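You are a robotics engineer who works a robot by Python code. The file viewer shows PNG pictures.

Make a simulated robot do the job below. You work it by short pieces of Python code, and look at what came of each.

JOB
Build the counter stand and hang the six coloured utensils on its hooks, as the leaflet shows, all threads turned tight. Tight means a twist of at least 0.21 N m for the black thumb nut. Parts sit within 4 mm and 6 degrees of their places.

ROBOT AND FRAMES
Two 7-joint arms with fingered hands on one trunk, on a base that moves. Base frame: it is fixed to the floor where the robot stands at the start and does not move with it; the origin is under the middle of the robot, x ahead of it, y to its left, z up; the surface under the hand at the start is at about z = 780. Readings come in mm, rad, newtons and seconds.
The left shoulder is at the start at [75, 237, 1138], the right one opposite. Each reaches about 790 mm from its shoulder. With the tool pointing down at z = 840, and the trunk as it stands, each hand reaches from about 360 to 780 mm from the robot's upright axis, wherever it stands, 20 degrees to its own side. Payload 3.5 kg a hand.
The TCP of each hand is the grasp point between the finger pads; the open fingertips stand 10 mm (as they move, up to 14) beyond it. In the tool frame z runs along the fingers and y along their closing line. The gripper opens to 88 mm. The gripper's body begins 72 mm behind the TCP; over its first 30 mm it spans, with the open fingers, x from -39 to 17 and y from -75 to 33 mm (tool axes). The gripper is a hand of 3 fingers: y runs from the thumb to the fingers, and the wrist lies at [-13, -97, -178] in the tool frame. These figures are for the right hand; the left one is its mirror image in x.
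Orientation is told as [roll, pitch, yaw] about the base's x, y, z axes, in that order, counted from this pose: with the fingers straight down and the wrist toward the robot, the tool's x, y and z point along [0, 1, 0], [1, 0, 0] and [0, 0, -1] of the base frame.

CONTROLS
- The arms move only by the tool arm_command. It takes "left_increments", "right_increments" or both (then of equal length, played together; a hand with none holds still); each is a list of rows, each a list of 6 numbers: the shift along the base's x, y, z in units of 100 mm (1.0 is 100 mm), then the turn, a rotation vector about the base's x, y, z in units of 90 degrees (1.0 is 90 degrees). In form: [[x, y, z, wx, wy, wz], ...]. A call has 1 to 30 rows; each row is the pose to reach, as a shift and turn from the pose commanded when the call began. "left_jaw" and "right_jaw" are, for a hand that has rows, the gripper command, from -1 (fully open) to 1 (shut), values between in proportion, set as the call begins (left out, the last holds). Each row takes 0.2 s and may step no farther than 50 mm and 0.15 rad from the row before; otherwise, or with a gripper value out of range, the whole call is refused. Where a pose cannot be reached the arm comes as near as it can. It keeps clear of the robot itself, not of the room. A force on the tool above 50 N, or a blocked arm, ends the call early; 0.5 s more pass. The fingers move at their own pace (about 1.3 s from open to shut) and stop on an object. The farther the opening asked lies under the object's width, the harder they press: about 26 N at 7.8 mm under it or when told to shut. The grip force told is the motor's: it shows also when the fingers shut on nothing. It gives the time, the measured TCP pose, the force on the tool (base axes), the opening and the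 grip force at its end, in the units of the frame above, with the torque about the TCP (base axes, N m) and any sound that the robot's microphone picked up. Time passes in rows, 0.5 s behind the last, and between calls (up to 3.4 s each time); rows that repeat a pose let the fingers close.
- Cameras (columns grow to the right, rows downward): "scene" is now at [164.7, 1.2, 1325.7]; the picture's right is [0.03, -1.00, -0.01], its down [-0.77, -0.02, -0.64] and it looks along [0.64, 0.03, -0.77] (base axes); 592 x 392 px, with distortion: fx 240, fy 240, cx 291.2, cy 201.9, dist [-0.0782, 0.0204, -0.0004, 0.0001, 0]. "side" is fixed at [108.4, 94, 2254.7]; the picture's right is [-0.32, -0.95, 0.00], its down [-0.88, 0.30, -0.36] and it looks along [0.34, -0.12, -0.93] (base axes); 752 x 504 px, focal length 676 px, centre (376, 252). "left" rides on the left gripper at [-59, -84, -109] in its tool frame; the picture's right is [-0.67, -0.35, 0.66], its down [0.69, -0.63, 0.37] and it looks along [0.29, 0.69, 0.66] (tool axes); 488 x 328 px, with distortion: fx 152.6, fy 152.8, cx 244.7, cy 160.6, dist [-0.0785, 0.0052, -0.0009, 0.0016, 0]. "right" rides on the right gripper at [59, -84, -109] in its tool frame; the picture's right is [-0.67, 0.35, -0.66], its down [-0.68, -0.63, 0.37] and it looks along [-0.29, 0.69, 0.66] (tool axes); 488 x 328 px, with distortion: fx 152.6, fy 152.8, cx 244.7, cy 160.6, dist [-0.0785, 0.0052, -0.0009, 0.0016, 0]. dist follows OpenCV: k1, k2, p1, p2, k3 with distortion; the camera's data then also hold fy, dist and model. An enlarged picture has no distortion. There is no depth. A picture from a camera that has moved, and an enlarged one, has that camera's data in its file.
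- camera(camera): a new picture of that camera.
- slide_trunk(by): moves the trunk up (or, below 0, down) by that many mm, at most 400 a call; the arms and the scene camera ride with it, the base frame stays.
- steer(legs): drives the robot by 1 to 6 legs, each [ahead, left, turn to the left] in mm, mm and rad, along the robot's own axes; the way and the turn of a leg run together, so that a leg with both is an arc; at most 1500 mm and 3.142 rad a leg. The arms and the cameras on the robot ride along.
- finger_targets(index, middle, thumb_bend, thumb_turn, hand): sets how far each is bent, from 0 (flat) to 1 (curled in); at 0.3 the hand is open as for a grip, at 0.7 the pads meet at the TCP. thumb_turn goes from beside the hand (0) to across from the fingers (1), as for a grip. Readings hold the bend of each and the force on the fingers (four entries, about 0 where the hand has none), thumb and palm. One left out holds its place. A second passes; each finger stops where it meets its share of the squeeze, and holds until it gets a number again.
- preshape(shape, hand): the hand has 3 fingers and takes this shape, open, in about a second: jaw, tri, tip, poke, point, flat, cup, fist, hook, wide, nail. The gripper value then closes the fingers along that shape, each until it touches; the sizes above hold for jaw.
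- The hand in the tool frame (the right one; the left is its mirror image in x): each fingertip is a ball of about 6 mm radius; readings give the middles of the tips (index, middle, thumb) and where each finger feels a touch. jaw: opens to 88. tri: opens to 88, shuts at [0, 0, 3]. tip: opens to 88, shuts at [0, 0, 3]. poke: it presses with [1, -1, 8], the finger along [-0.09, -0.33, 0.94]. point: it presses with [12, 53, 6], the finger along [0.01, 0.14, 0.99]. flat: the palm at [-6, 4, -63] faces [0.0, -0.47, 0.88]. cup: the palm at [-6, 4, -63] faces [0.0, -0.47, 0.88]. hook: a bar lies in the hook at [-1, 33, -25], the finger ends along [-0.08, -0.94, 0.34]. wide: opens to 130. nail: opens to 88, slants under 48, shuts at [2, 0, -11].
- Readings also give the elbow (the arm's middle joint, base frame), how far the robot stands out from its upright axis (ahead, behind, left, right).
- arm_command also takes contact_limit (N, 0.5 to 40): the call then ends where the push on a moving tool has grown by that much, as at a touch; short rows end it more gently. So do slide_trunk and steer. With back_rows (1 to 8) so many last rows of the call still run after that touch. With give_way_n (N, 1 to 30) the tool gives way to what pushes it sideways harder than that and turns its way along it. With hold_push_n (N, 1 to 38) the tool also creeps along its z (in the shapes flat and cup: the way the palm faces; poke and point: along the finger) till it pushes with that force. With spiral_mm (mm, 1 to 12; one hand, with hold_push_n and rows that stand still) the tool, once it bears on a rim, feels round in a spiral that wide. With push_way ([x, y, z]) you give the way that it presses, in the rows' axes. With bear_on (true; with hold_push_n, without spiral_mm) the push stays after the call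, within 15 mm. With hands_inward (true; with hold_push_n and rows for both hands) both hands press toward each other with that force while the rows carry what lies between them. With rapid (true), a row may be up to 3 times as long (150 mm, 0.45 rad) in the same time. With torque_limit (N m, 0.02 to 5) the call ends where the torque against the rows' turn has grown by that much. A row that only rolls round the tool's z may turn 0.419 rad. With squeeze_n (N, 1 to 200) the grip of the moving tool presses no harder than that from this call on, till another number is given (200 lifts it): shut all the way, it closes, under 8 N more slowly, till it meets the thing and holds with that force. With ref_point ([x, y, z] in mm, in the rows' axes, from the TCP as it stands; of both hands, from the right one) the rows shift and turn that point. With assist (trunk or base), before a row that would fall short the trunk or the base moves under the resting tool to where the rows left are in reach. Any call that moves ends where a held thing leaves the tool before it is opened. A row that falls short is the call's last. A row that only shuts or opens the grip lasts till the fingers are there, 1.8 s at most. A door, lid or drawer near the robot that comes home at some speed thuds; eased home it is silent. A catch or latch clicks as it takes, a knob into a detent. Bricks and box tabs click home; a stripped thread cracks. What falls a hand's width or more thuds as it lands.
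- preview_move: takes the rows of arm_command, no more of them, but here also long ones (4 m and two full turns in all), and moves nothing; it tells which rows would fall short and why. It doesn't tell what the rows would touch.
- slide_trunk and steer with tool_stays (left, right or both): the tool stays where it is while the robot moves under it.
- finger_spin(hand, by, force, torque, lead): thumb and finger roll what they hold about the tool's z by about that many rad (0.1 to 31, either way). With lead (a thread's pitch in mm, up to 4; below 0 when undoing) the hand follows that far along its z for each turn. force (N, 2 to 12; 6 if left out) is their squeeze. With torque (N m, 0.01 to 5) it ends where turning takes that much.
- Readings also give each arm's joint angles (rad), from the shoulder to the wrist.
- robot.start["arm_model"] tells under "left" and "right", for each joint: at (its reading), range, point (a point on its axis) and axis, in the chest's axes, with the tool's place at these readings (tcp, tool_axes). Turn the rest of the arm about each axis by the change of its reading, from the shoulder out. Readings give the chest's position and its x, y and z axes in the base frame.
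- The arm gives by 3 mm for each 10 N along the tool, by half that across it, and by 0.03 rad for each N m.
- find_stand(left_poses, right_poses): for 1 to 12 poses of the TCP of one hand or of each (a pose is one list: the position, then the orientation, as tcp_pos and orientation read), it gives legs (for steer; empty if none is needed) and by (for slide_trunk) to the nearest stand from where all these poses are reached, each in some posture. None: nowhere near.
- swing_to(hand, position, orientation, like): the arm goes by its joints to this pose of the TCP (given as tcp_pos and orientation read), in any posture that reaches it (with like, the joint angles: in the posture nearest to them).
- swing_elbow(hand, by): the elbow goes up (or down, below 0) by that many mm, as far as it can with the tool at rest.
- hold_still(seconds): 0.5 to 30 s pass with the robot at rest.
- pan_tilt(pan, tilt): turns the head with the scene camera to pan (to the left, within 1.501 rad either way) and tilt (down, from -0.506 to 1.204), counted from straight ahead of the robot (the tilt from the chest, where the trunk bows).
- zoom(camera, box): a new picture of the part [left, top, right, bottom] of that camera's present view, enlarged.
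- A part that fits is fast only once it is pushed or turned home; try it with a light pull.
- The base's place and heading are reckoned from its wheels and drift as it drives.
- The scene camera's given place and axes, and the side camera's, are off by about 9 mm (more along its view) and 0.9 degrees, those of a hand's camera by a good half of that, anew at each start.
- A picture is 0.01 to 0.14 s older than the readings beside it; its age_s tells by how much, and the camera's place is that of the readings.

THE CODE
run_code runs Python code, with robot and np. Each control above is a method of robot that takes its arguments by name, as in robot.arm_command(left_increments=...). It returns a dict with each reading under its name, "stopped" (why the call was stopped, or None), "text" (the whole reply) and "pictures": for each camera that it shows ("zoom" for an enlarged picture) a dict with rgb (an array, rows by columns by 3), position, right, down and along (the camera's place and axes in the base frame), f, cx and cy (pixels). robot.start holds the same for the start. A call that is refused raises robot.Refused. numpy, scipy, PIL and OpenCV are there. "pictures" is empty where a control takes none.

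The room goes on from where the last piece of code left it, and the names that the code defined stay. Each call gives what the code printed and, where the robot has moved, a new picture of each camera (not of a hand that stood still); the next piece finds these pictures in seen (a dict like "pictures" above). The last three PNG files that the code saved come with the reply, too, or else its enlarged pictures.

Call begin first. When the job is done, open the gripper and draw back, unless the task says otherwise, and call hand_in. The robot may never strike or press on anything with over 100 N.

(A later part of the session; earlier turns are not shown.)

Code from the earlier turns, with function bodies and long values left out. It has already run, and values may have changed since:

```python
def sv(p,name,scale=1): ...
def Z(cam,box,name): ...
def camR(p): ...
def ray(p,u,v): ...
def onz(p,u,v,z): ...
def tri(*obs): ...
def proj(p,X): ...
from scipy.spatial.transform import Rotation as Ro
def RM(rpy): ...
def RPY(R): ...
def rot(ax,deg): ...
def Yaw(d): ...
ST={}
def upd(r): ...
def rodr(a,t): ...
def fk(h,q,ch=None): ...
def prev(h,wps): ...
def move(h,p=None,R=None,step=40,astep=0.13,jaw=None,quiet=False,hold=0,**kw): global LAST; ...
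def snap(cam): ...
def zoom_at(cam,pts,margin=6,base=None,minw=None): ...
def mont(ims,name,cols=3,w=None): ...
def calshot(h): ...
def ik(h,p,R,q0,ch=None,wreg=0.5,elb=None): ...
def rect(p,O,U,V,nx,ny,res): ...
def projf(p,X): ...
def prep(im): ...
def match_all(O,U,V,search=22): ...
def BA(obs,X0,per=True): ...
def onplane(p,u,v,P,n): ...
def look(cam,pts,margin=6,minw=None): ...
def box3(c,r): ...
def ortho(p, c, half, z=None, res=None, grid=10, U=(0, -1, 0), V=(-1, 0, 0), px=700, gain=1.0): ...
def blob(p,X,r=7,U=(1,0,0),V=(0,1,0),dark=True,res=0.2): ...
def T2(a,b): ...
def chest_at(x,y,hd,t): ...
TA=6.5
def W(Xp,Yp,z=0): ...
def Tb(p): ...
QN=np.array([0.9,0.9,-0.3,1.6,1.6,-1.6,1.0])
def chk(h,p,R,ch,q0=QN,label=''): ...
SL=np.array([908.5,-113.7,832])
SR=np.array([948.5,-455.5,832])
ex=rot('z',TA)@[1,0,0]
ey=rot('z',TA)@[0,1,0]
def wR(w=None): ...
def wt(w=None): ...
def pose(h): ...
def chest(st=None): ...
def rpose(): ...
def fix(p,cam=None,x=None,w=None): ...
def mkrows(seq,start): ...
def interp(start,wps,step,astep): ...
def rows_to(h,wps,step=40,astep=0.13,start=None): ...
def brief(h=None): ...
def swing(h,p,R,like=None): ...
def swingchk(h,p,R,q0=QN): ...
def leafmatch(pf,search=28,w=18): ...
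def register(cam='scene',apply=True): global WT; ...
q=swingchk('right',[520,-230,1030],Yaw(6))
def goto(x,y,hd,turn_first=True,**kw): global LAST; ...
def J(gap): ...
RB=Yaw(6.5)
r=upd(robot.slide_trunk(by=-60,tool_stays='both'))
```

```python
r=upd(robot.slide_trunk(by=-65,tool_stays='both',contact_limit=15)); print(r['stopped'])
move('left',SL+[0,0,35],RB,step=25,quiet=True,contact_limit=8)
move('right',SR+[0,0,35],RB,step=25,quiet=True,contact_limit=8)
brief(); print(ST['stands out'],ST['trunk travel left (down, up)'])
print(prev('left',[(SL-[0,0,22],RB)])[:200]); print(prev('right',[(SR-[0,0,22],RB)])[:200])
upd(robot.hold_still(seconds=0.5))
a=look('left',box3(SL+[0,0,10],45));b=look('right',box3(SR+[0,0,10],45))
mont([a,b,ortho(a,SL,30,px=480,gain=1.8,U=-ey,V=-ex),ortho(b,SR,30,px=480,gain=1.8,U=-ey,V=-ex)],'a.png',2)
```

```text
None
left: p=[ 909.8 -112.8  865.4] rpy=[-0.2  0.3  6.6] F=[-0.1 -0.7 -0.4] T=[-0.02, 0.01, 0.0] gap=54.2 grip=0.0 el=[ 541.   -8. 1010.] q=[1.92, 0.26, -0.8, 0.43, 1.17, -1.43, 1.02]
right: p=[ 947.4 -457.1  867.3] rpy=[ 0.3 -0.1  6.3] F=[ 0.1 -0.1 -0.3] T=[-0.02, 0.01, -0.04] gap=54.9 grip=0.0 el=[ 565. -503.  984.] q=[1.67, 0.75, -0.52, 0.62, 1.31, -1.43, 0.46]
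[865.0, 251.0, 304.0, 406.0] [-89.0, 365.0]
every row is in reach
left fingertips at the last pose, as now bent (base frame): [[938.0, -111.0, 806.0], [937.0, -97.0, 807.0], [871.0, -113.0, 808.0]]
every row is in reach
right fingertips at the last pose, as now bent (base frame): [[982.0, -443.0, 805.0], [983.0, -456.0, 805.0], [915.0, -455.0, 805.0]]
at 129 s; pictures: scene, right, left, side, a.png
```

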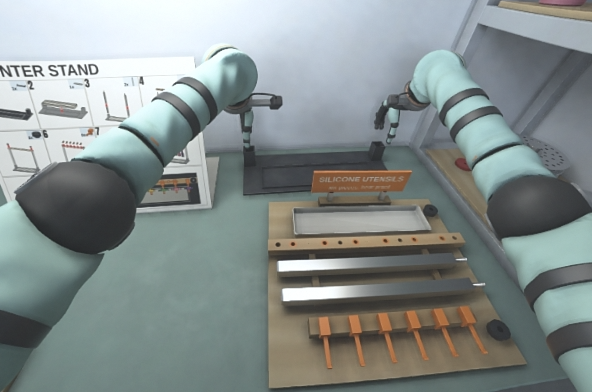

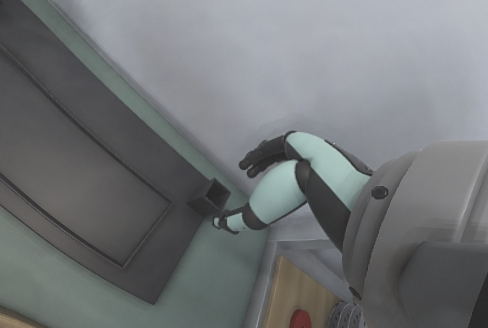

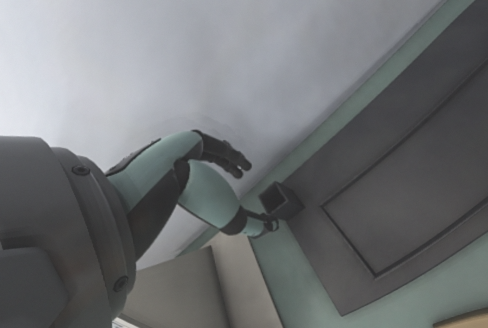

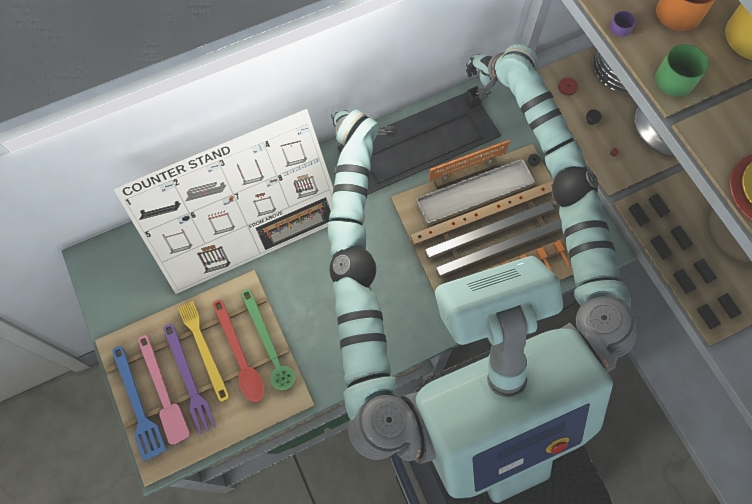

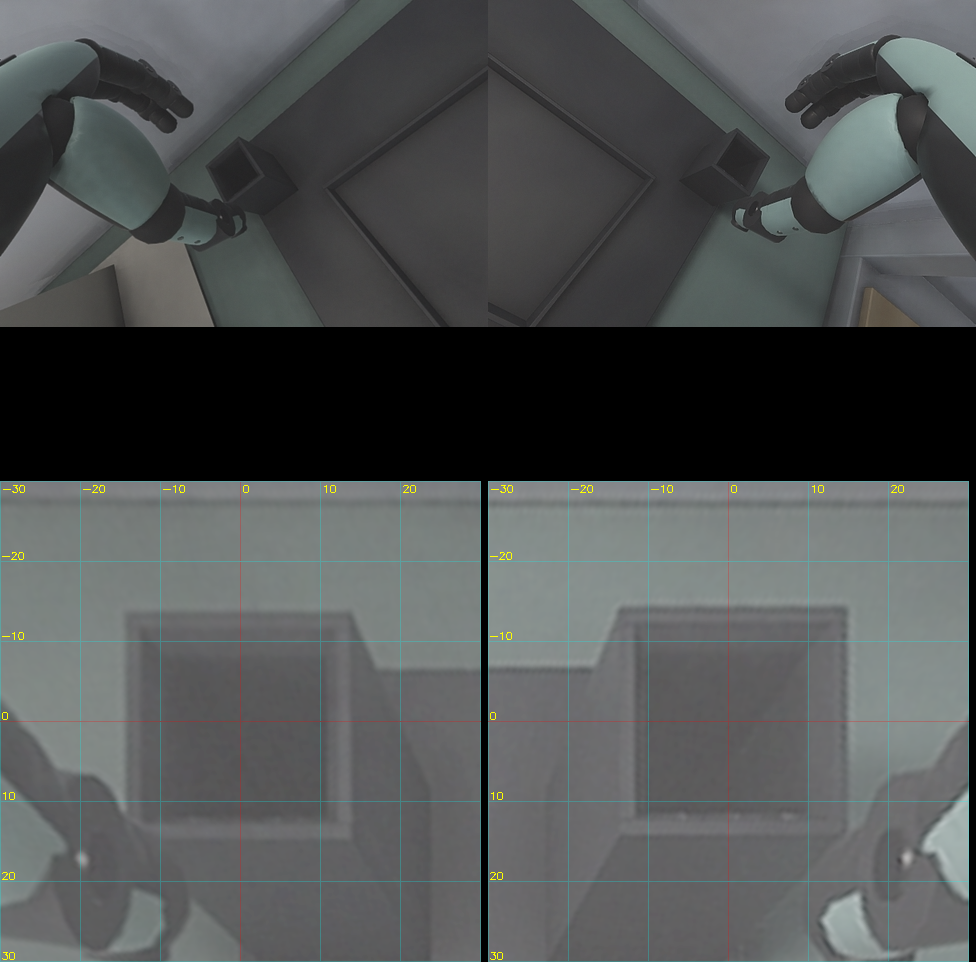

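```python
def move2(pl,Rl,pr,Rr,step=30,astep=0.1,jaw=None,hold=0,**kw):
    sl,sr=pose('left'),pose('right')
    n=max(len(interp(sl,[(pl,Rl)],step,astep)),len(interp(sr,[(pr,Rr)],step,astep)))
    def seq(s_,p,R):
        rv=Ro.from_matrix(R@s_[1].T).as_rotvec(); return [(s_[0]+(np.array(p)-s_[0])*i/n,Ro.from_rotvec(rv*i/n).as_matrix()@s_[1]) for i in range(1,n+1)]
    a=dict(left_increments=mkrows(seq(sl,pl,Rl),sl),right_increments=mkrows(seq(sr,pr,Rr),sr))
    for k in list(a): a[k]=a[k]+[a[k][-1]]*hold
    if jaw is not None: a['left_jaw']=a['right_jaw']=jaw
    r=upd(robot.arm_command(**a,**kw)); brief(); return r
Z6=[0.]*6
def grip(h,jaw,n=6,**kw):
    hs=['left','right'] if h=='both' else [h]; a={}
    for x in hs: a[x+'_increments']=[Z6]*n; a[x+'_jaw']=jaw
    r=upd(robot.arm_command(**a,**kw))
    for x in hs: brief(x); print('   tips',ST[x+'_fingertips'],'ff',ST[x+'_finger forces'],[ (k,v) for k,v in r.items() if 'touch' in k and k.startswith(x)])
    global LAST; LAST=r
    return r
r=move2(SL+[0,0,-20]-1*ey,RB,SR+[0,0,-20]+1*ey,RB,step=10,contact_limit=8)
if not r['stopped']:
    r=grip('both',1.0,8); print(r['text'])
a=look('left',box3(SL,40));b=look('right',box3(SR,40)); mont([a,b],'a.png',2,700)
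```

```text
left: p=[ 908.9 -114.9  811.2] rpy=[-0.2  0.3  6.6] F=[-0.1 -0.3  0.5] T=[0.02, 0.02, 0.01] gap=54.2 grip=0.1 el=[543.  -2. 977.] q=[1.82, 0.26, -0.83, 0.51, 1.1, -1.37, 1.07]
right: p=[ 949.  -453.3  809.8] rpy=[0.  0.1 6.3] F=[ 0.1  0.1 -0.5] T=[0.01, -0.01, 0.02] gap=54.9 grip=0.0 el=[ 565. -502.  962.] q=[1.58, 0.72, -0.53, 0.64, 1.26, -1.32, 0.44]
left: p=[ 909.1 -115.   810.7] rpy=[-0.2  0.3  6.7] F=[-1.5  0.8  0.1] T=[0.02, 0.01, 0.0] gap=22.1 grip=26.5 el=[541.   4. 976.] q=[1.81, 0.26, -0.83, 0.52, 1.1, -1.37, 1.07]
   tips [[-6.1, 19.2, 2.7], [9.7, 19.7, 3.6], [0.0, -15.5, 2.4]] ff [14.8, 8.0, 0.1, 0.0, 24.7, 0.0] [('left_touch', [[-5.5, 16.0, 1.8], [9.2, 16.4, 2.1], [-0.4, -11.8, 2.0]])]
right: p=[ 949.2 -453.7  809.6] rpy=[-0.1  0.1  6.3] F=[ 2.2 -0.5 -0.2] T=[0.02, -0.04, -0.02] gap=19.9 grip=26.2 el=[ 563. -503.  957.] q=[1.58, 0.72, -0.53, 0.64, 1.26, -1.32, 0.44]
   tips [[6.0, 17.0, 2.8], [-9.1, 16.6, 4.1], [-0.1, -18.1, 1.2]] ff [16.6, 10.2, 0.0, 0.0, 25.0, 0.1] [('right_touch', [[5.9, 13.4, 2.8], [-9.1, 14.2, 4.4], [0.8, -14.1, 2.3]])]
time_s: 134.9
left_tcp_pos: [907.9, -111.2, 810.7]
left_orientation: [-0.003, 0.005, 0.117]
left_wrist_force: [-1.5, 0.8, 0.1]
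left_mean force: [-0.36, 0.15, 0.03]
left_wrist_torque: [0.02, 0.01, 0.0]
left_finger_gap: 22.1
left_grip_force: 26.5
left_shape: jaw
left_bend: [0.58, 0.58, 0.61, 1.0]
left_finger forces: [14.8, 8.0, 0.1, 0.0, 24.7, 0.0]
left_fingertips: [[-6.1, 19.2, 2.7], [9.7, 19.7, 3.6], [0.0, -15.5, 2.4]]
left_touch: [[-5.5, 16.0, 1.8], [9.2, 16.4, 2.1], [-0.4, -11.8, 2.0]]
left_joint angles: [1.815, 0.26, -0.831, 0.517, 1.103, -1.37, 1.07]
left_elbow: [539.9, 7.1, 975.7]
right_tcp_pos: [948.2, -449.9, 809.6]
right_orientation: [-0.002, 0.002, 0.11]
right_wrist_force: [2.2, -0.5, -0.2]
right_mean force: [0.81, -0.29, 0.11]
right_wrist_torque: [0.02, -0.04, -0.02]
right_finger_gap: 19.9
right_grip_force: 26.2
right_shape: jaw
right_bend: [0.6, 0.59, 0.59, 1.0]
right_finger forces: [16.6, 10.2, 0.0, 0.0, 25.0, 0.1]
right_fingertips: [[6.0, 17.0, 2.8], [-9.1, 16.6, 4.1], [-0.1, -18.1, 1.2]]
right_touch: [[5.9, 13.4, 2.8], [-9.1, 14.2, 4.4], [0.8, -14.1, 2.3]]
right_joint angles: [1.578, 0.719, -0.529, 0.642, 1.258, -1.318, 0.443]
right_elbow: [561.6, -499.1, 956.5]
left joints allow a turn about the tool's z of: [0.524, -0.175]
right joints allow a turn about the tool's z of: [0.873, -0.175]
trunk travel left (down, up): [-89.0, 365.0]
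robot x, y, heading: [123.1, -199.0, 0.072]
stands out: [856.0, 251.0, 303.0, 404.0]
chest position: [201.5, -193.4, 998.1]
chest axes: [[0.9358, 0.0663, -0.3462], [-0.0703, 0.9975, 0.0011], [0.3454, 0.0233, 0.9382]]
head pan, tilt: [-0.099, 0.45]
at 135 s; pictures: scene, right, left, side, a.png
```

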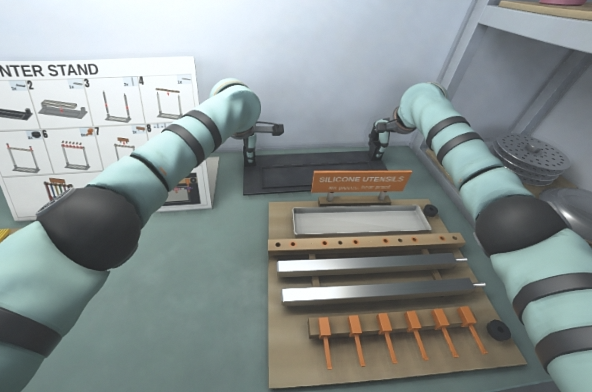

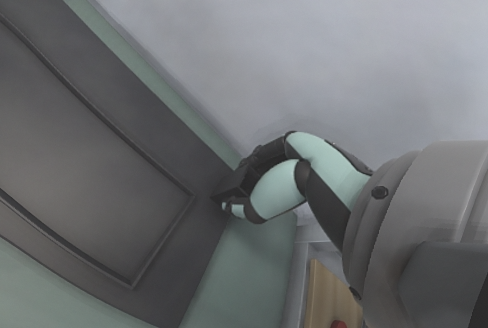

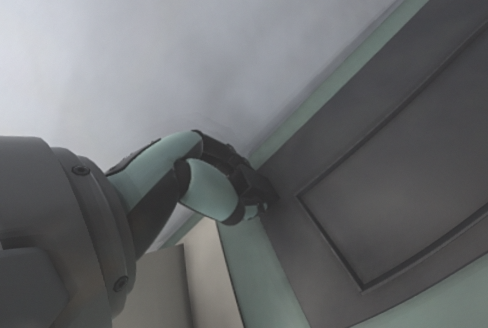

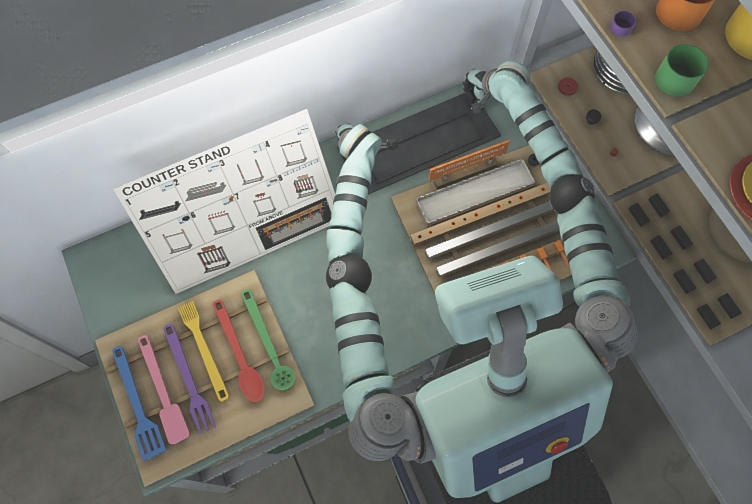

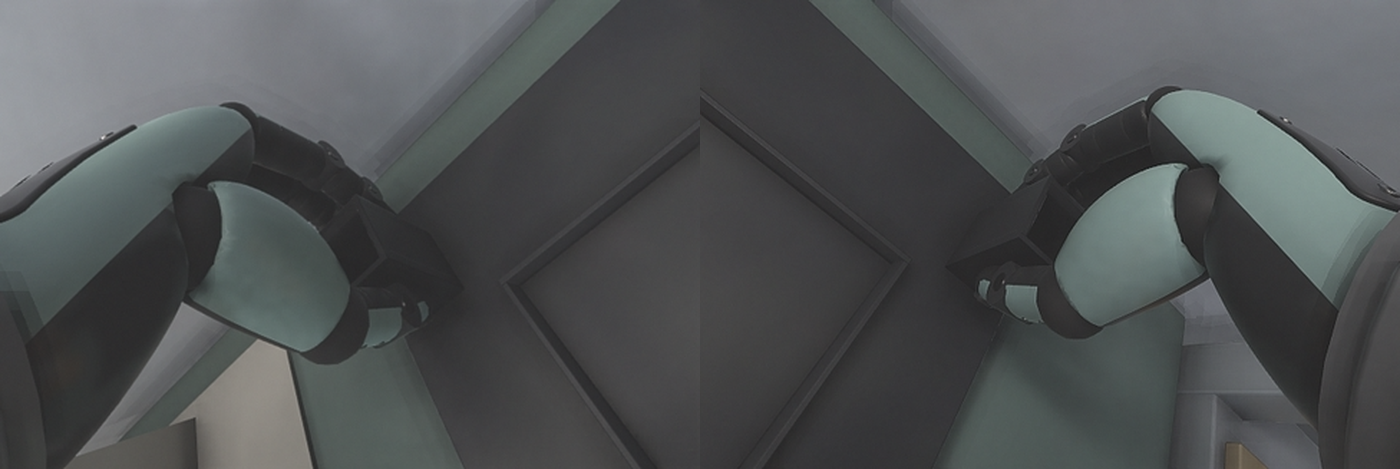

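```python
def shift2(d,**kw):
    (pl,Rl),(pr,Rr)=pose('left'),pose('right'); d=np.array(d,float); return move2(pl+d,Rl,pr+d,Rr,**kw)
def still(t=1.0,h=None):
    r=upd(robot.hold_still(seconds=t))
    for x in ([h] if h else ['left','right']):
        print(x,'meanF',r.get(x+'_mean force'),'F',r[x+'_wrist_force'],'T',r[x+'_wrist_torque'],'ff',r[x+'_finger forces'],'touch',r.get(x+'_touch'))
    return r
shift2([0,0,15],step=4,contact_limit=18)
still()
a=look('left',box3(SL-50*ex,70));b=look('right',box3(SR-50*ex,70)); c=look('scene',[[790,-100,786],[945,-85,850],[840,-490,786],[990,-470,850]]); mont([a,b,c],'a.png',2,700)
```

```text
left: p=[ 909.3 -117.4  821.6] rpy=[-0.1 -0.1  6.7] F=[ -0.4  -0.6 -11.7] T=[0.02, -0.23, 0.0] gap=20.6 grip=26.1 el=[545.  10. 981.] q=[1.81, 0.29, -0.82, 0.58, 1.11, -1.42, 1.1]
right: p=[ 950.2 -455.1  821.4] rpy=[-0.1  0.1  6.3] F=[ -1.   -0.3 -13.1] T=[0.01, -0.29, 0.01] gap=17.8 grip=25.8 el=[ 563. -513.  959.] q=[1.58, 0.74, -0.52, 0.68, 1.27, -1.36, 0.47]
left meanF [-0.7, -0.94, -10.96] F [0.3, -0.7, -10.2] T [0.0, -0.19, -0.03] ff [15.1, 8.0, 0.0, 0.0, 24.3, 0.1] touch [[-5.9, 14.7, 3.2], [9.9, 15.2, 2.9], [-1.0, -12.7, 2.3]]
right meanF [-0.8, 0.69, -13.34] F [-0.4, 1.1, -13.8] T [0.02, -0.26, -0.02] ff [15.4, 9.2, 0.0, 0.0, 26.2, 0.0] touch [[5.4, 13.1, 2.1], [-8.9, 12.9, 3.6], [0.3, -16.6, 2.1]]
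at 137 s; pictures: scene, right, left, side, a.png
```

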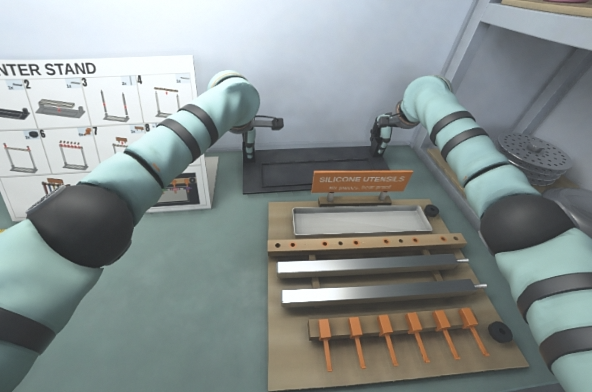

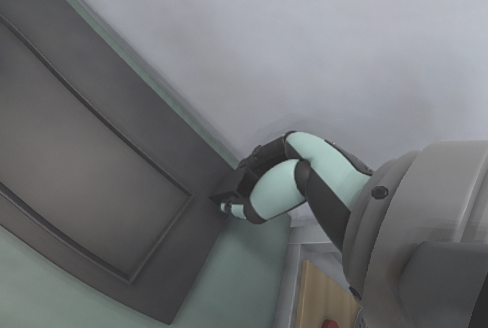

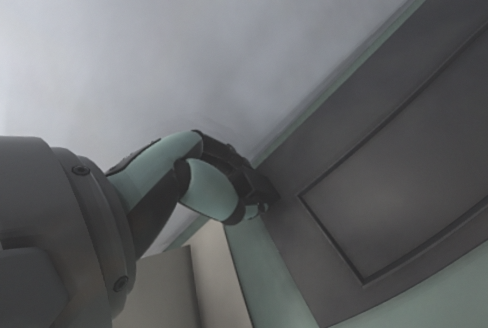

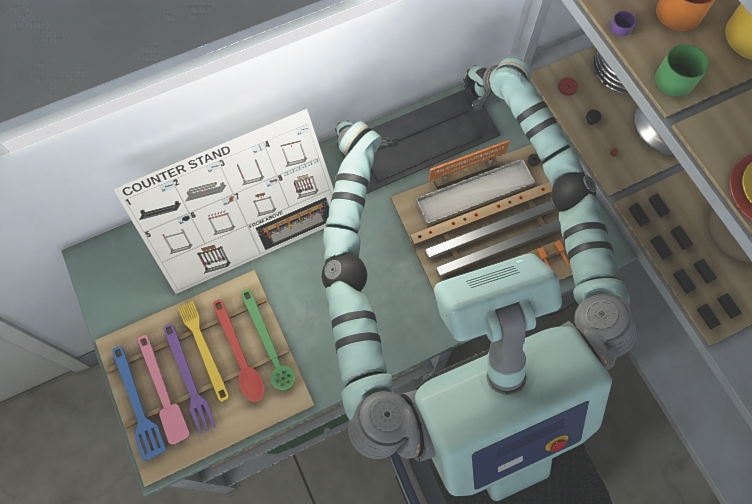

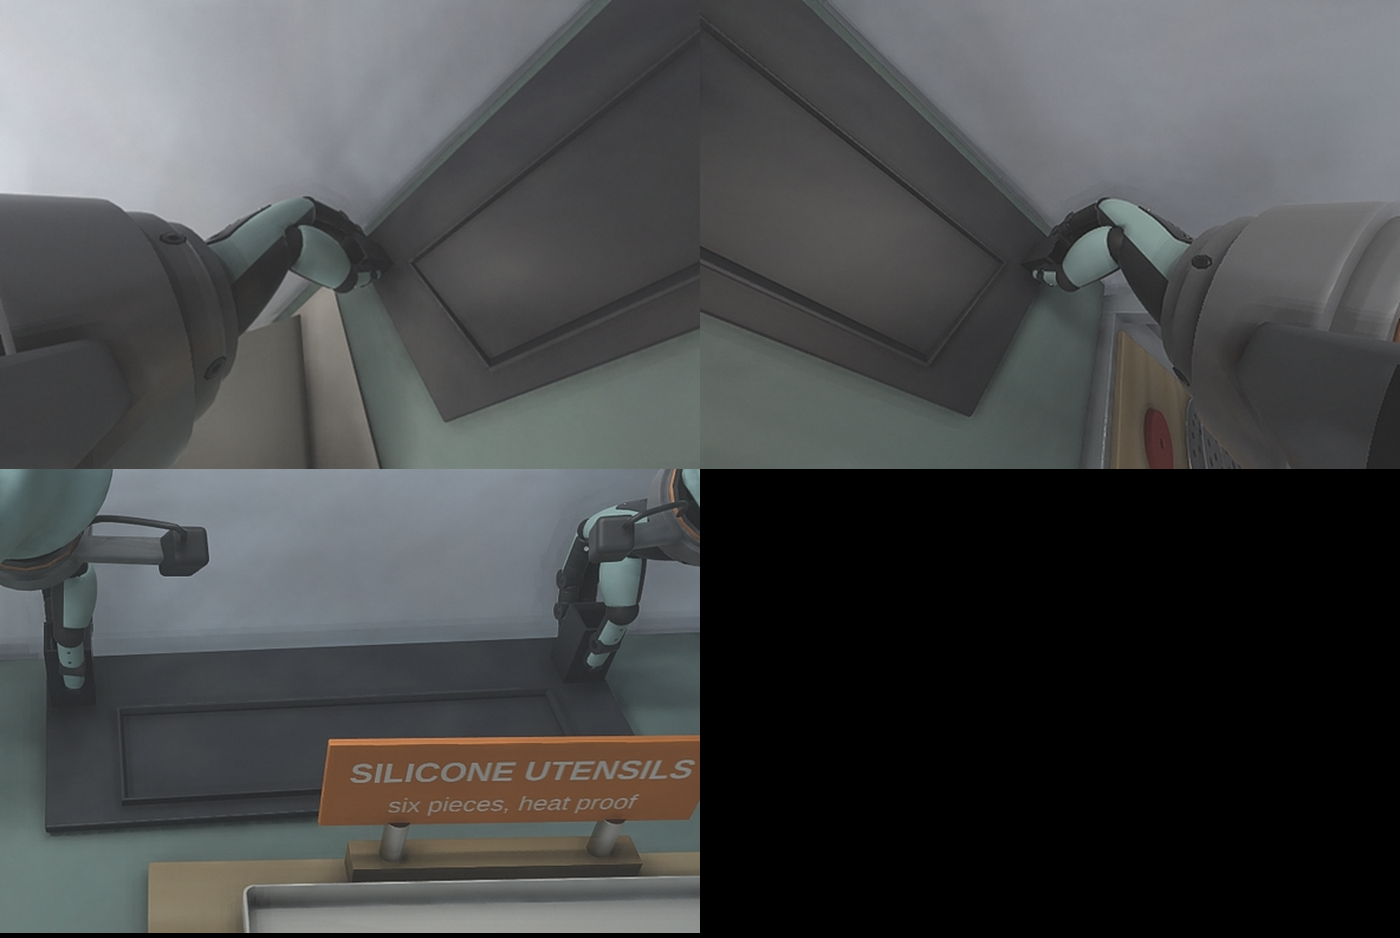

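```python
shift2([0,0,-12],step=3,contact_limit=16)
still(0.5)
print(robot.start['pictures'].keys())
```

```text
left: p=[ 908.9 -114.8  812.4] rpy=[0.1 0.3 6.7] F=[ 4.3 -3.2 -5.4] T=[0.0, 0.03, -0.07] gap=21.3 grip=26.2 el=[542.   5. 975.] q=[1.8, 0.28, -0.82, 0.57, 1.1, -1.4, 1.1]
right: p=[ 950.6 -455.   812. ] rpy=[-0.2  0.1  6.3] F=[ 2.6  2.2 -7.6] T=[-0.05, 0.03, 0.04] gap=17.8 grip=26.1 el=[ 569. -505.  954.] q=[1.58, 0.72, -0.52, 0.66, 1.26, -1.33, 0.45]
left meanF [4.8, -1.56, -5.72] F [4.2, -1.7, -6.2] T [-0.01, 0.04, 0.0] ff [17.3, 9.3, 0.0, 0.0, 22.4, 0.0] touch [[-6.3, 15.9, 2.9], [10.7, 15.2, 3.3], [-0.7, -12.2, 2.1]]
right meanF [3.4, 2.1, -8.01] F [3.7, 1.8, -7.7] T [0.04, 0.01, 0.02] ff [16.8, 10.2, 0.0, 0.1, 23.4, 0.0] touch [[6.6, 12.4, 2.5], [-8.8, 13.4, 4.8], [0.8, -14.4, 2.8]]
dict_keys(['scene', 'right', 'left', 'side'])
at 139 s; pictures: scene, right, left, side
```

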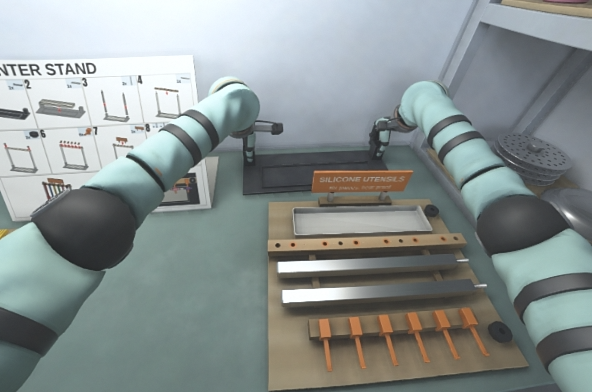

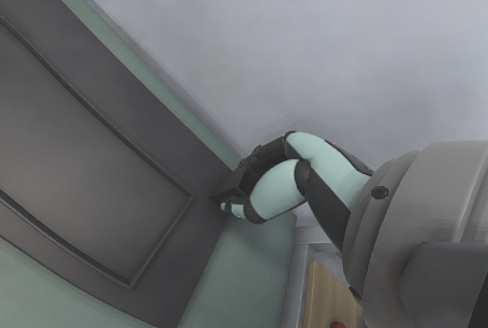

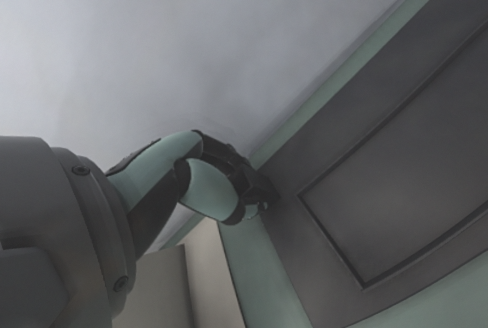

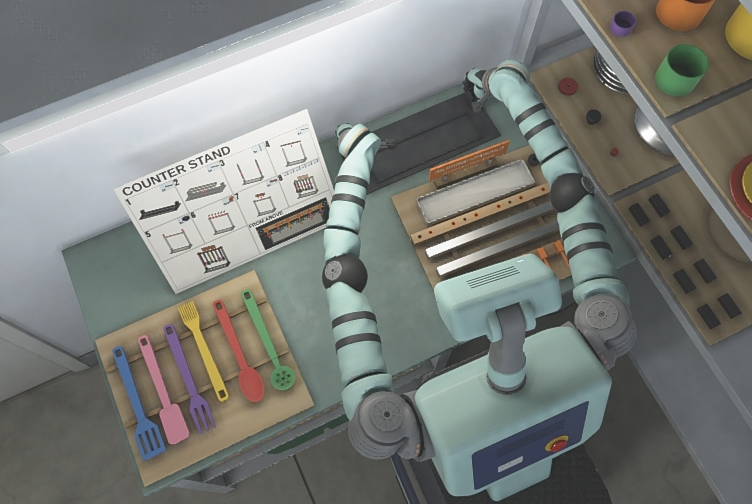

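```python
shift2([0,0,-1.5],step=3)
grip('both',J(52),5)
shift2([-3,0,55],step=15)
move2([850,-125,930],RB,[890,-440,930],RB)
upd(robot.hold_still(seconds=0.5))
a=look('left',box3(SL,30));b=look('right',box3(SR,30))
mont([ortho(a,SL,30,px=480,gain=1.8,U=-ey,V=-ex),ortho(b,SR,30,px=480,gain=1.8,U=-ey,V=-ex)],'a.png',2)
def chkT(h,pT,RT,Xr,Yr,hd,t,label='',q0=QN):
    c=W(Xr,Yr); return chk(h,W(*pT),rot('z',TA)@RT,chest_at(c[0],c[1],hd+TA,t),q0,label)
for hd,Xr,Yr in[(-30,90,-300),(-45,90,-280),(-60,100,-260),(-75,110,-260)]:
    print('--',hd,Xr,Yr)
    chkT('left',[890,-216,1135],Yaw(-15),Xr,Yr,hd,30,'nutL'); chkT('left',[890,-560,1135],Yaw(-40),Xr,Yr,hd,30,'nutR')
    chkT('left',[890,-388,1150],Yaw(0),Xr,Yr,hd,30,'bar ')
    for y in(-243,-533): chkT('left',[885,y,1150],rot('y',-20)@Yaw(-90),Xr,Yr,hd,30,'hook')
```

```text
left: p=[ 909.  -115.2  812.2] rpy=[-0.1  0.3  6.7] F=[ 3.3  0.4 -2.6] T=[-0.03, 0.03, 0.0] gap=21.3 grip=26.2 el=[540.   4. 975.] q=[1.8, 0.27, -0.82, 0.56, 1.1, -1.39, 1.09]
right: p=[ 950.1 -455.   812. ] rpy=[-0.2  0.1  6.3] F=[ 4.5  0.7 -7.6] T=[0.01, 0.02, 0.01] gap=17.9 grip=25.9 el=[ 563. -502.  956.] q=[1.58, 0.72, -0.52, 0.66, 1.26, -1.33, 0.45]
left: p=[ 908.7 -115.3  812.7] rpy=[-0.1  0.3  6.7] F=[ 0.3 -0.1 -0.2] T=[-0.01, 0.05, 0.0] gap=51.6 grip=0.0 el=[543.  -1. 977.] q=[1.82, 0.26, -0.82, 0.5, 1.1, -1.37, 1.06]
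   tips [[-4.8, 31.4, 2.6], [10.0, 31.7, 3.1], [0.1, -31.3, 1.8]] ff [0.0, 0.1, 0.1, 0.0, 0.0, 0.0] []
right: p=[ 950.3 -453.7  812.1] rpy=[-0.2  0.1  6.3] F=[0.5 0.  0. ] T=[0.0, 0.01, 0.03] gap=53.9 grip=0.1 el=[ 565. -500.  957.] q=[1.59, 0.71, -0.52, 0.62, 1.25, -1.32, 0.43]
   tips [[5.1, 32.3, 2.9], [-9.1, 31.8, 4.7], [-0.8, -33.2, 3.1]] ff [0.0, 0.0, 0.1, 0.0, 0.1, 0.0] []
left: p=[ 904.8 -115.8  869.1] rpy=[-0.1  0.3  6.7] F=[-0.3 -0.6 -0.5] T=[0.02, 0.0, 0.02] gap=51.0 grip=0.1 el=[ 546.    1. 1005.] q=[1.89, 0.28, -0.76, 0.53, 1.15, -1.5, 1.08]
right: p=[ 947.1 -453.2  866.9] rpy=[-0.2  0.1  6.3] F=[ 0.1  0.  -0.1] T=[-0.03, -0.01, -0.02] gap=53.9 grip=0.0 el=[ 568. -498.  987.] q=[1.67, 0.73, -0.5, 0.63, 1.29, -1.44, 0.47]
left: p=[ 847.1 -125.   930.1] rpy=[-0.  -0.4  6.2] F=[-0.2 -0.2 -0.2] T=[-0.02, -0.03, 0.07] gap=51.0 grip=0.1 el=[547.  56. 996.] q=[1.83, 0.44, -0.72, 1.06, 1.33, -1.93, 1.45]
right: p=[ 891.  -441.9  929.7] rpy=[-0.2 -0.3  6.8] F=[0.4 0.2 0.1] T=[0.01, -0.01, -0.01] gap=53.9 grip=0.0 el=[ 552. -550.  973.] q=[1.57, 0.89, -0.44, 1.12, 1.45, -1.79, 0.84]
-- -30 90 -300
nutL left err 0.1 q [1.35, 1.04, -0.37, 0.92, 1.44, -1.79, 0.77] elbow(T) [ 567.  -77. 1178.] marg 0.89
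nutR left err 60.7 q [1.82, 0.42, -1.01, 0.2, 1.6, -1.09, 0.29] elbow(T) [ 519. -294. 1232.] marg 0.16
bar  left err 4.9 q [1.83, 0.56, -0.74, 0.21, 1.17, -1.54, 0.98] elbow(T) [ 536. -254. 1254.] marg 0.17
hook left err 0.3 q [1.56, 0.93, -0.16, 0.45, 1.75, -1.92, -0.78] elbow(T) [ 569. -121. 1218.] marg 0.42
hook left err 50.2 q [1.81, 0.48, -0.76, 0.2, 1.78, -1.22, -0.8] elbow(T) [ 529. -274. 1240.] marg 0.16
-- -45 90 -280
nutL left err 0.0 q [0.89, 1.44, -0.13, 1.2, 1.64, -1.82, 0.92] elbow(T) [ 587.  -46. 1173.] marg 1.04
nutR left err 25.5 q [1.76, 0.68, -0.78, 0.2, 1.45, -1.29, 0.32] elbow(T) [ 557. -321. 1241.] marg 0.16
bar  left err 0.0 q [1.43, 1.01, -0.46, 0.91, 1.28, -2.01, 1.36] elbow(T) [ 606. -205. 1191.] marg 0.85
hook left err 0.1 q [1.06, 1.26, 0.13, 0.92, 1.96, -2.08, -0.48] elbow(T) [ 602.  -94. 1163.] marg 0.78
hook left err 16.2 q [1.74, 0.74, -0.5, 0.2, 1.59, -1.44, -0.73] elbow(T) [ 568. -299. 1247.] marg 0.16
-- -60 100 -260
nutL left err 0.0 q [0.31, 1.32, 0.81, 1.39, 1.56, -2.26, 1.02] elbow(T) [ 619.  -89. 1109.] marg 0.60
nutR left err 0.1 q [1.48, 1.04, -0.43, 0.59, 1.35, -1.64, 0.56] elbow(T) [ 618. -318. 1207.] marg 0.56
bar  left err 0.0 q [1.04, 1.46, -0.31, 1.23, 1.58, -2.1, 1.57] elbow(T) [ 641. -174. 1190.] marg 0.76
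hook left err 0.0 q [0.52, 1.33, 0.83, 1.14, 2.03, -2.39, -0.23] elbow(T) [ 629. -116. 1124.] marg 0.47
hook left err 0.1 q [1.35, 1.12, -0.21, 0.74, 1.62, -1.74, -0.37] elbow(T) [ 631. -283. 1190.] marg 0.70
-- -75 110 -260
nutL left err 0.1 q [0.04, 1.2, 1.47, 1.47, 1.57, -2.65, 1.03] elbow(T) [ 638. -170. 1076.] marg 0.22
nutR left err 0.0 q [0.87, 1.49, -0.1, 1.03, 1.61, -1.75, 0.78] elbow(T) [ 659. -293. 1182.] marg 1.00
bar  left err 0.1 q [0.29, 1.38, 0.76, 1.42, 1.55, -2.52, 1.64] elbow(T) [ 657. -223. 1126.] marg 0.34
hook left err 0.1 q [-0.05, 1.31, 1.54, 1.21, 2.22, -2.71, -0.04] elbow(T) [ 641. -155. 1110.] marg 0.15
hook left err 0.0 q [0.7, 1.41, 0.33, 1.07, 1.77, -1.89, -0.19] elbow(T) [ 660. -282. 1155.] marg 0.98
at 146 s; pictures: scene, right, left, side, a.png
```

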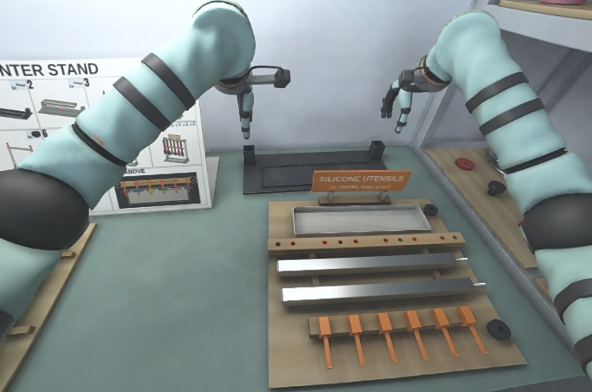

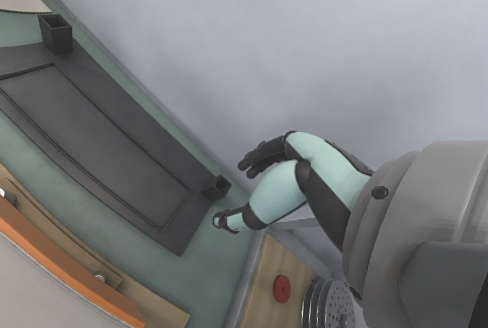

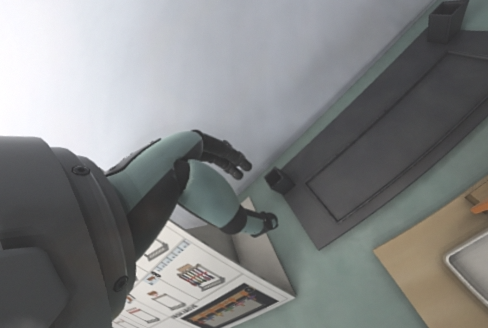

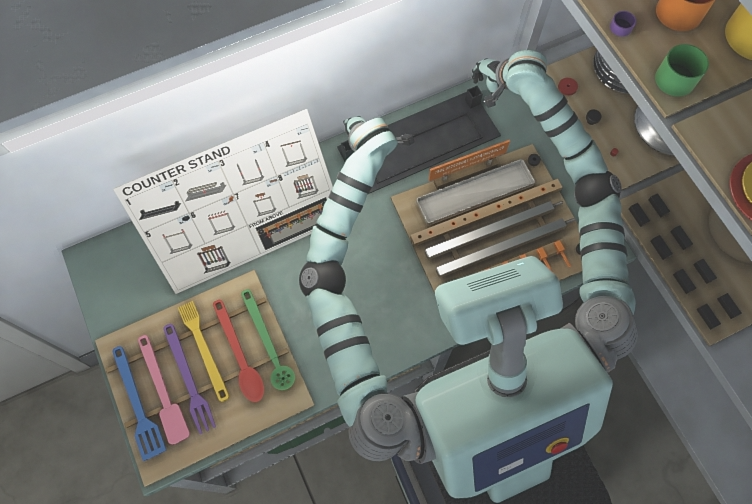

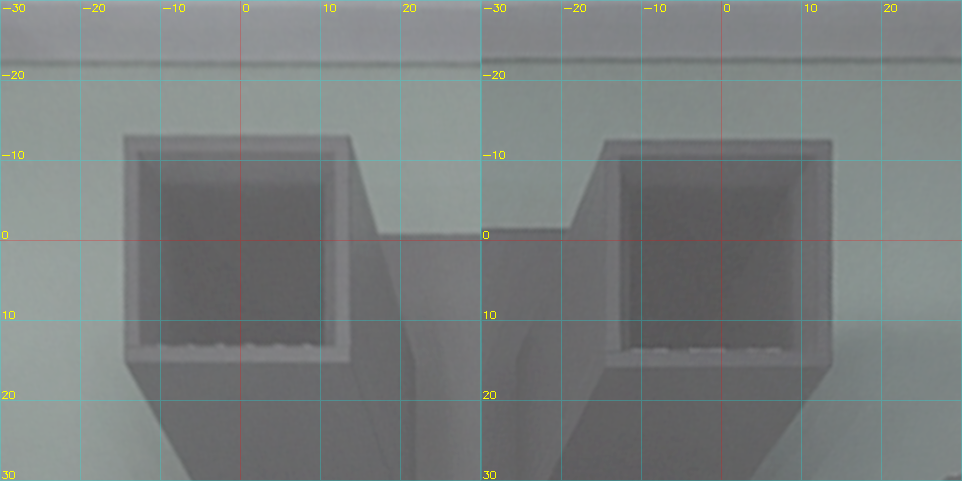

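```python
move('right',[870,-410,980],RB)
TRC=np.array([708.8,-363.2,805.6]); ub=rot('z',2.86)@[0,1,0]; fb=rot('z',2.86)@[1,0,0]
E0=TRC+140*ub
move('left',[740,-170,920],Yaw(-40),quiet=True)
move('left',E0+[0,0,40],Yaw(2.86-90),jaw=J(26),hold=3)
upd(robot.hold_still(seconds=0.5))
a=look('left',box3(E0,45)); c=look('scene',box3(E0+[0,0,20],60))
mont([a,c,ortho(a,E0,45,px=480,U=-ub,V=-fb)],'a.png',3)
print(ST['left_fingertips'])
```

```text
right: p=[ 868.7 -411.   979.3] rpy=[-0.   0.2  6.3] F=[ 0.6 -0.5  0. ] T=[-0.01, 0.01, 0.01] gap=53.9 grip=0.0 el=[ 556. -539. 1001.] q=[1.68, 0.88, -0.46, 1.18, 1.55, -1.98, 1.02]
left: p=[ 702.2 -221.4  845. ] rpy=[  0.    0.2 -87.1] F=[ 0.6  0.2 -0.4] T=[0.03, 0.0, -0.03] gap=23.8 grip=0.1 el=[525.  58. 895.] q=[1.51, 0.35, -0.54, 1.36, 1.91, -1.89, 0.07]
[[-4.7, 18.1, 2.9], [8.4, 19.1, 3.6], [0.7, -19.8, 2.8]]
at 151 s; pictures: scene, right, left, side, a.png
```

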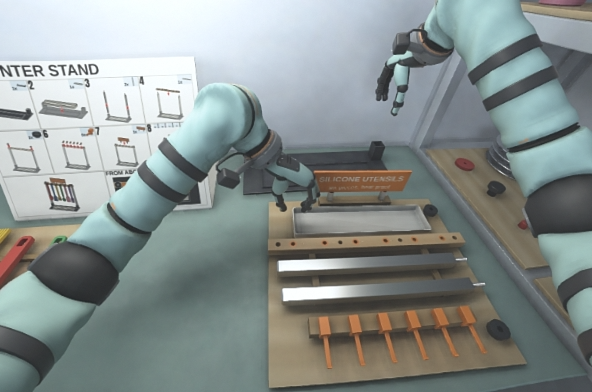

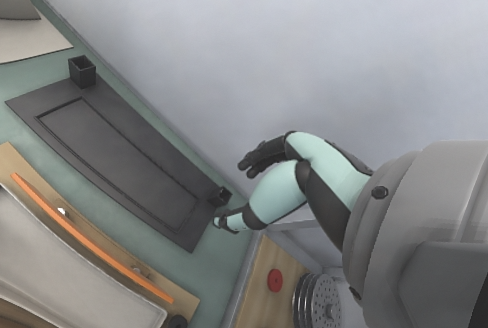

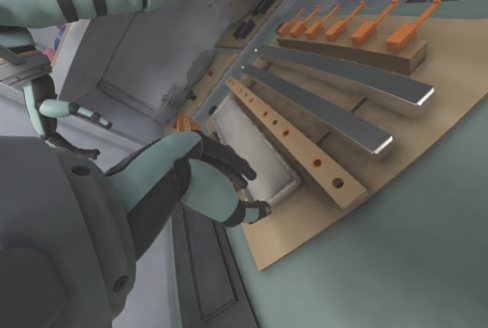

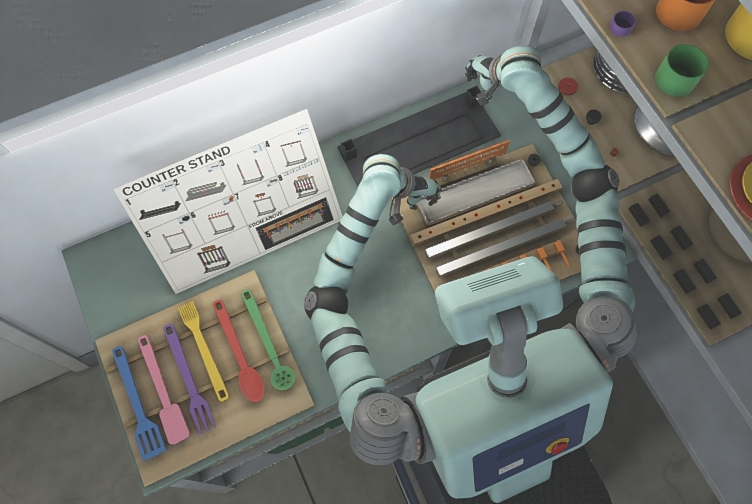

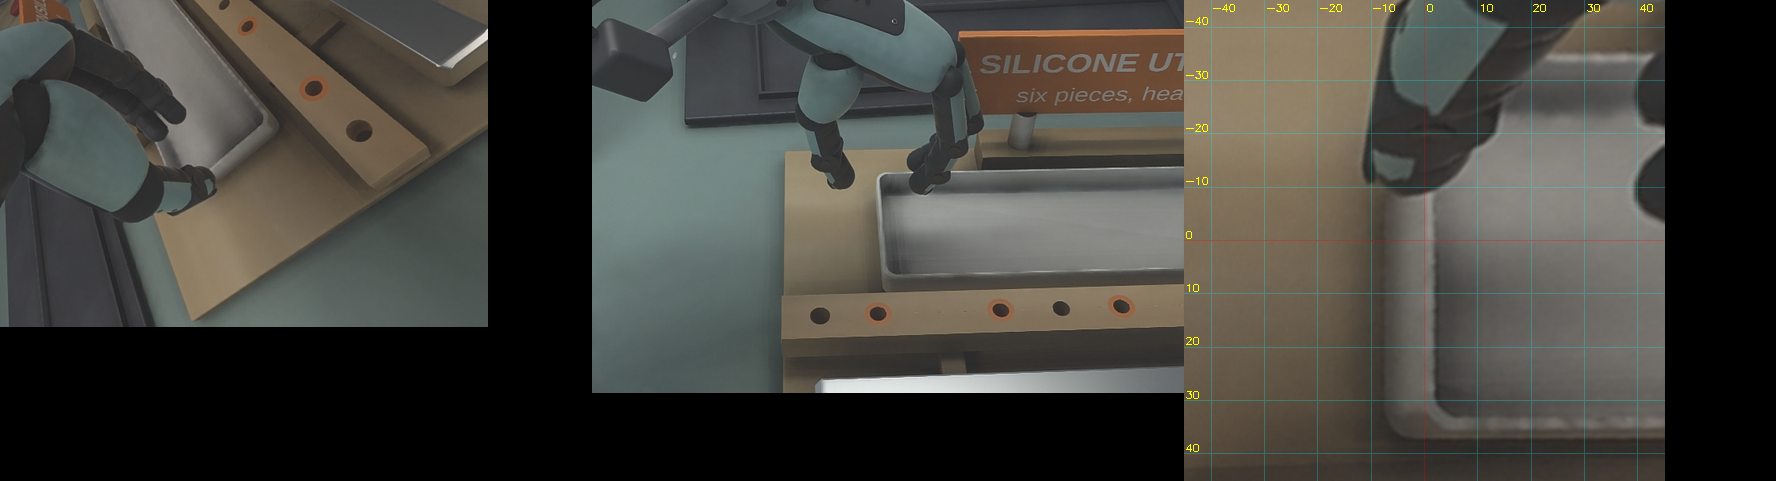

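```python
r=move('left',E0+[0,0,-3.5]-0.5*ub,Yaw(2.86-90),step=10,contact_limit=5)
if not r['stopped']:
    grip('left',1.0,6,squeeze_n=12)
    p,R=pose('left')
    r=move('left',p+60*ub+[0,0,0.5],R,step=10,contact_limit=8)
    still(0.5,'left')
```

```text
left: p=[ 702.2 -226.1  803. ] rpy=[  0.    0.1 -87.1] F=[-0.4 -0.4  3. ] T=[-0.04, 0.02, 0.02] gap=23.9 grip=0.2 el=[515.  61. 872.] q=[1.43, 0.33, -0.55, 1.35, 1.82, -1.82, -0.01]
left: p=[ 701.8 -224.5  802.7] rpy=[ -0.1   0.2 -87.1] F=[-0.3  0.   1.8] T=[0.0, 0.01, 0.03] gap=1.3 grip=12.0 el=[515.  61. 872.] q=[1.43, 0.33, -0.55, 1.35, 1.82, -1.82, -0.01]
   tips [[-4.8, 3.8, 3.7], [7.7, 4.6, 2.7], [0.2, -7.1, 2.3]] ff [8.8, 3.4, 0.0, 0.0, 10.9, 0.0] [('left_touch', [[-6.1, 1.0, 4.0], [7.5, -0.1, 2.1], [0.4, -2.9, 1.9]])]
left: p=[ 700.2 -164.2  802.4] rpy=[ -0.1   0.1 -87.1] F=[ 0.1 -1.   0.6] T=[-0.02, 0.01, 0.01] gap=0.7 grip=11.7 el=[507. 107. 866.] q=[1.35, 0.47, -0.52, 1.47, 1.93, -1.87, -0.02]
left meanF [-0.1, 0.02, 1.14] F [-0.5, -0.2, 0.9] T [0.0, 0.04, 0.03] ff [9.8, 3.5, 0.1, 0.0, 10.0, 0.0] touch [[-5.5, 2.7, 5.2], [7.9, 1.3, 1.7], [-1.4, -2.3, 2.5]]
at 159 s; pictures: scene, left, side
```

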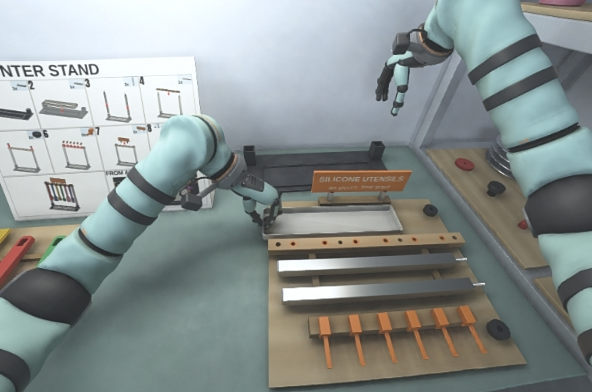

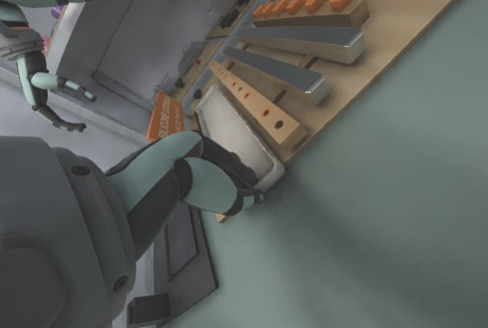

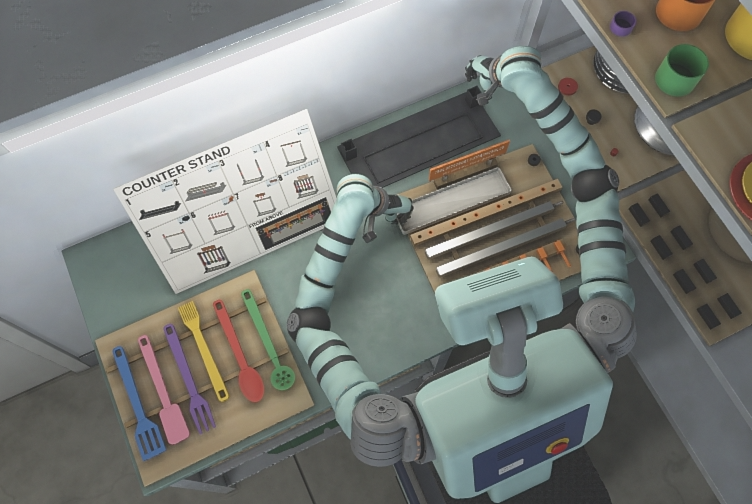

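```python
upd(robot.swing_elbow(hand='left',by=70)); brief('left')
r=move('left',E0+150*ub+18*fb+[0,0,-2.2],Yaw(2.86-90-4),step=10,contact_limit=8)
grip('left',J(24),4)
p,R=pose('left'); move('left',p+[0,0,70],R,step=20)
move('left',[620,60,980],Yaw(-40))
upd(robot.hold_still(seconds=0.5))
tp=[[690,-60,805],[760,-60,805],[680,-360,805],[750,-360,805]]
Vt=[look(c,tp,4) for c in('side','scene')]
mont([ortho(p,[715,-215,805.6],(170,70),px=1360,grid=10) for p in Vt],'a.png',1)
```

```text
left: p=[ 701.5 -165.   802.6] rpy=[  0.    0.2 -87.1] F=[-0.6 -0.8 -0.3] T=[-0.02, -0.03, -0.01] gap=0.7 grip=11.9 el=[519. 148. 934.] q=[1.55, 0.69, -0.92, 1.47, 2.07, -1.46, -0.17]
left: p=[710.8 -73.7 802.7] rpy=[  0.   -0.1 -91.3] F=[0.5 0.  0.6] T=[-0.04, -0.03, 0.01] gap=0.8 grip=12.1 el=[496. 194. 937.] q=[1.47, 0.85, -0.83, 1.44, 2.26, -1.6, -0.38]
left: p=[710.5 -73.2 804.5] rpy=[  0.1   0.  -91.3] F=[-0.1  0.2  0.6] T=[-0.01, 0.0, 0.01] gap=23.8 grip=0.1 el=[496. 194. 937.] q=[1.47, 0.85, -0.83, 1.44, 2.26, -1.6, -0.37]
   tips [[-5.2, 18.4, 3.2], [10.0, 17.2, 3.4], [-0.4, -17.9, 1.7]] ff [0.1, 0.0, 0.0, 0.0, 0.1, 0.0] []
left: p=[710.3 -73.1 874.5] rpy=[  0.1   0.  -91.3] F=[-0.8 -0.2  0.4] T=[0.02, 0.02, 0.04] gap=23.8 grip=0.0 el=[504. 194. 977.] q=[1.61, 0.89, -0.83, 1.43, 2.39, -1.7, -0.27]
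left: p=[620.2  60.1 982.5] rpy=[ -0.2  -0.2 -40. ] F=[-0.1  1.1  0.2] T=[-0.01, 0.03, -0.02] gap=23.8 grip=0.0 el=[ 349.  318. 1069.] q=[1.6, 1.61, -0.73, 2.03, 2.28, -1.46, 0.56]
at 170 s; pictures: scene, left, side, a.png
```

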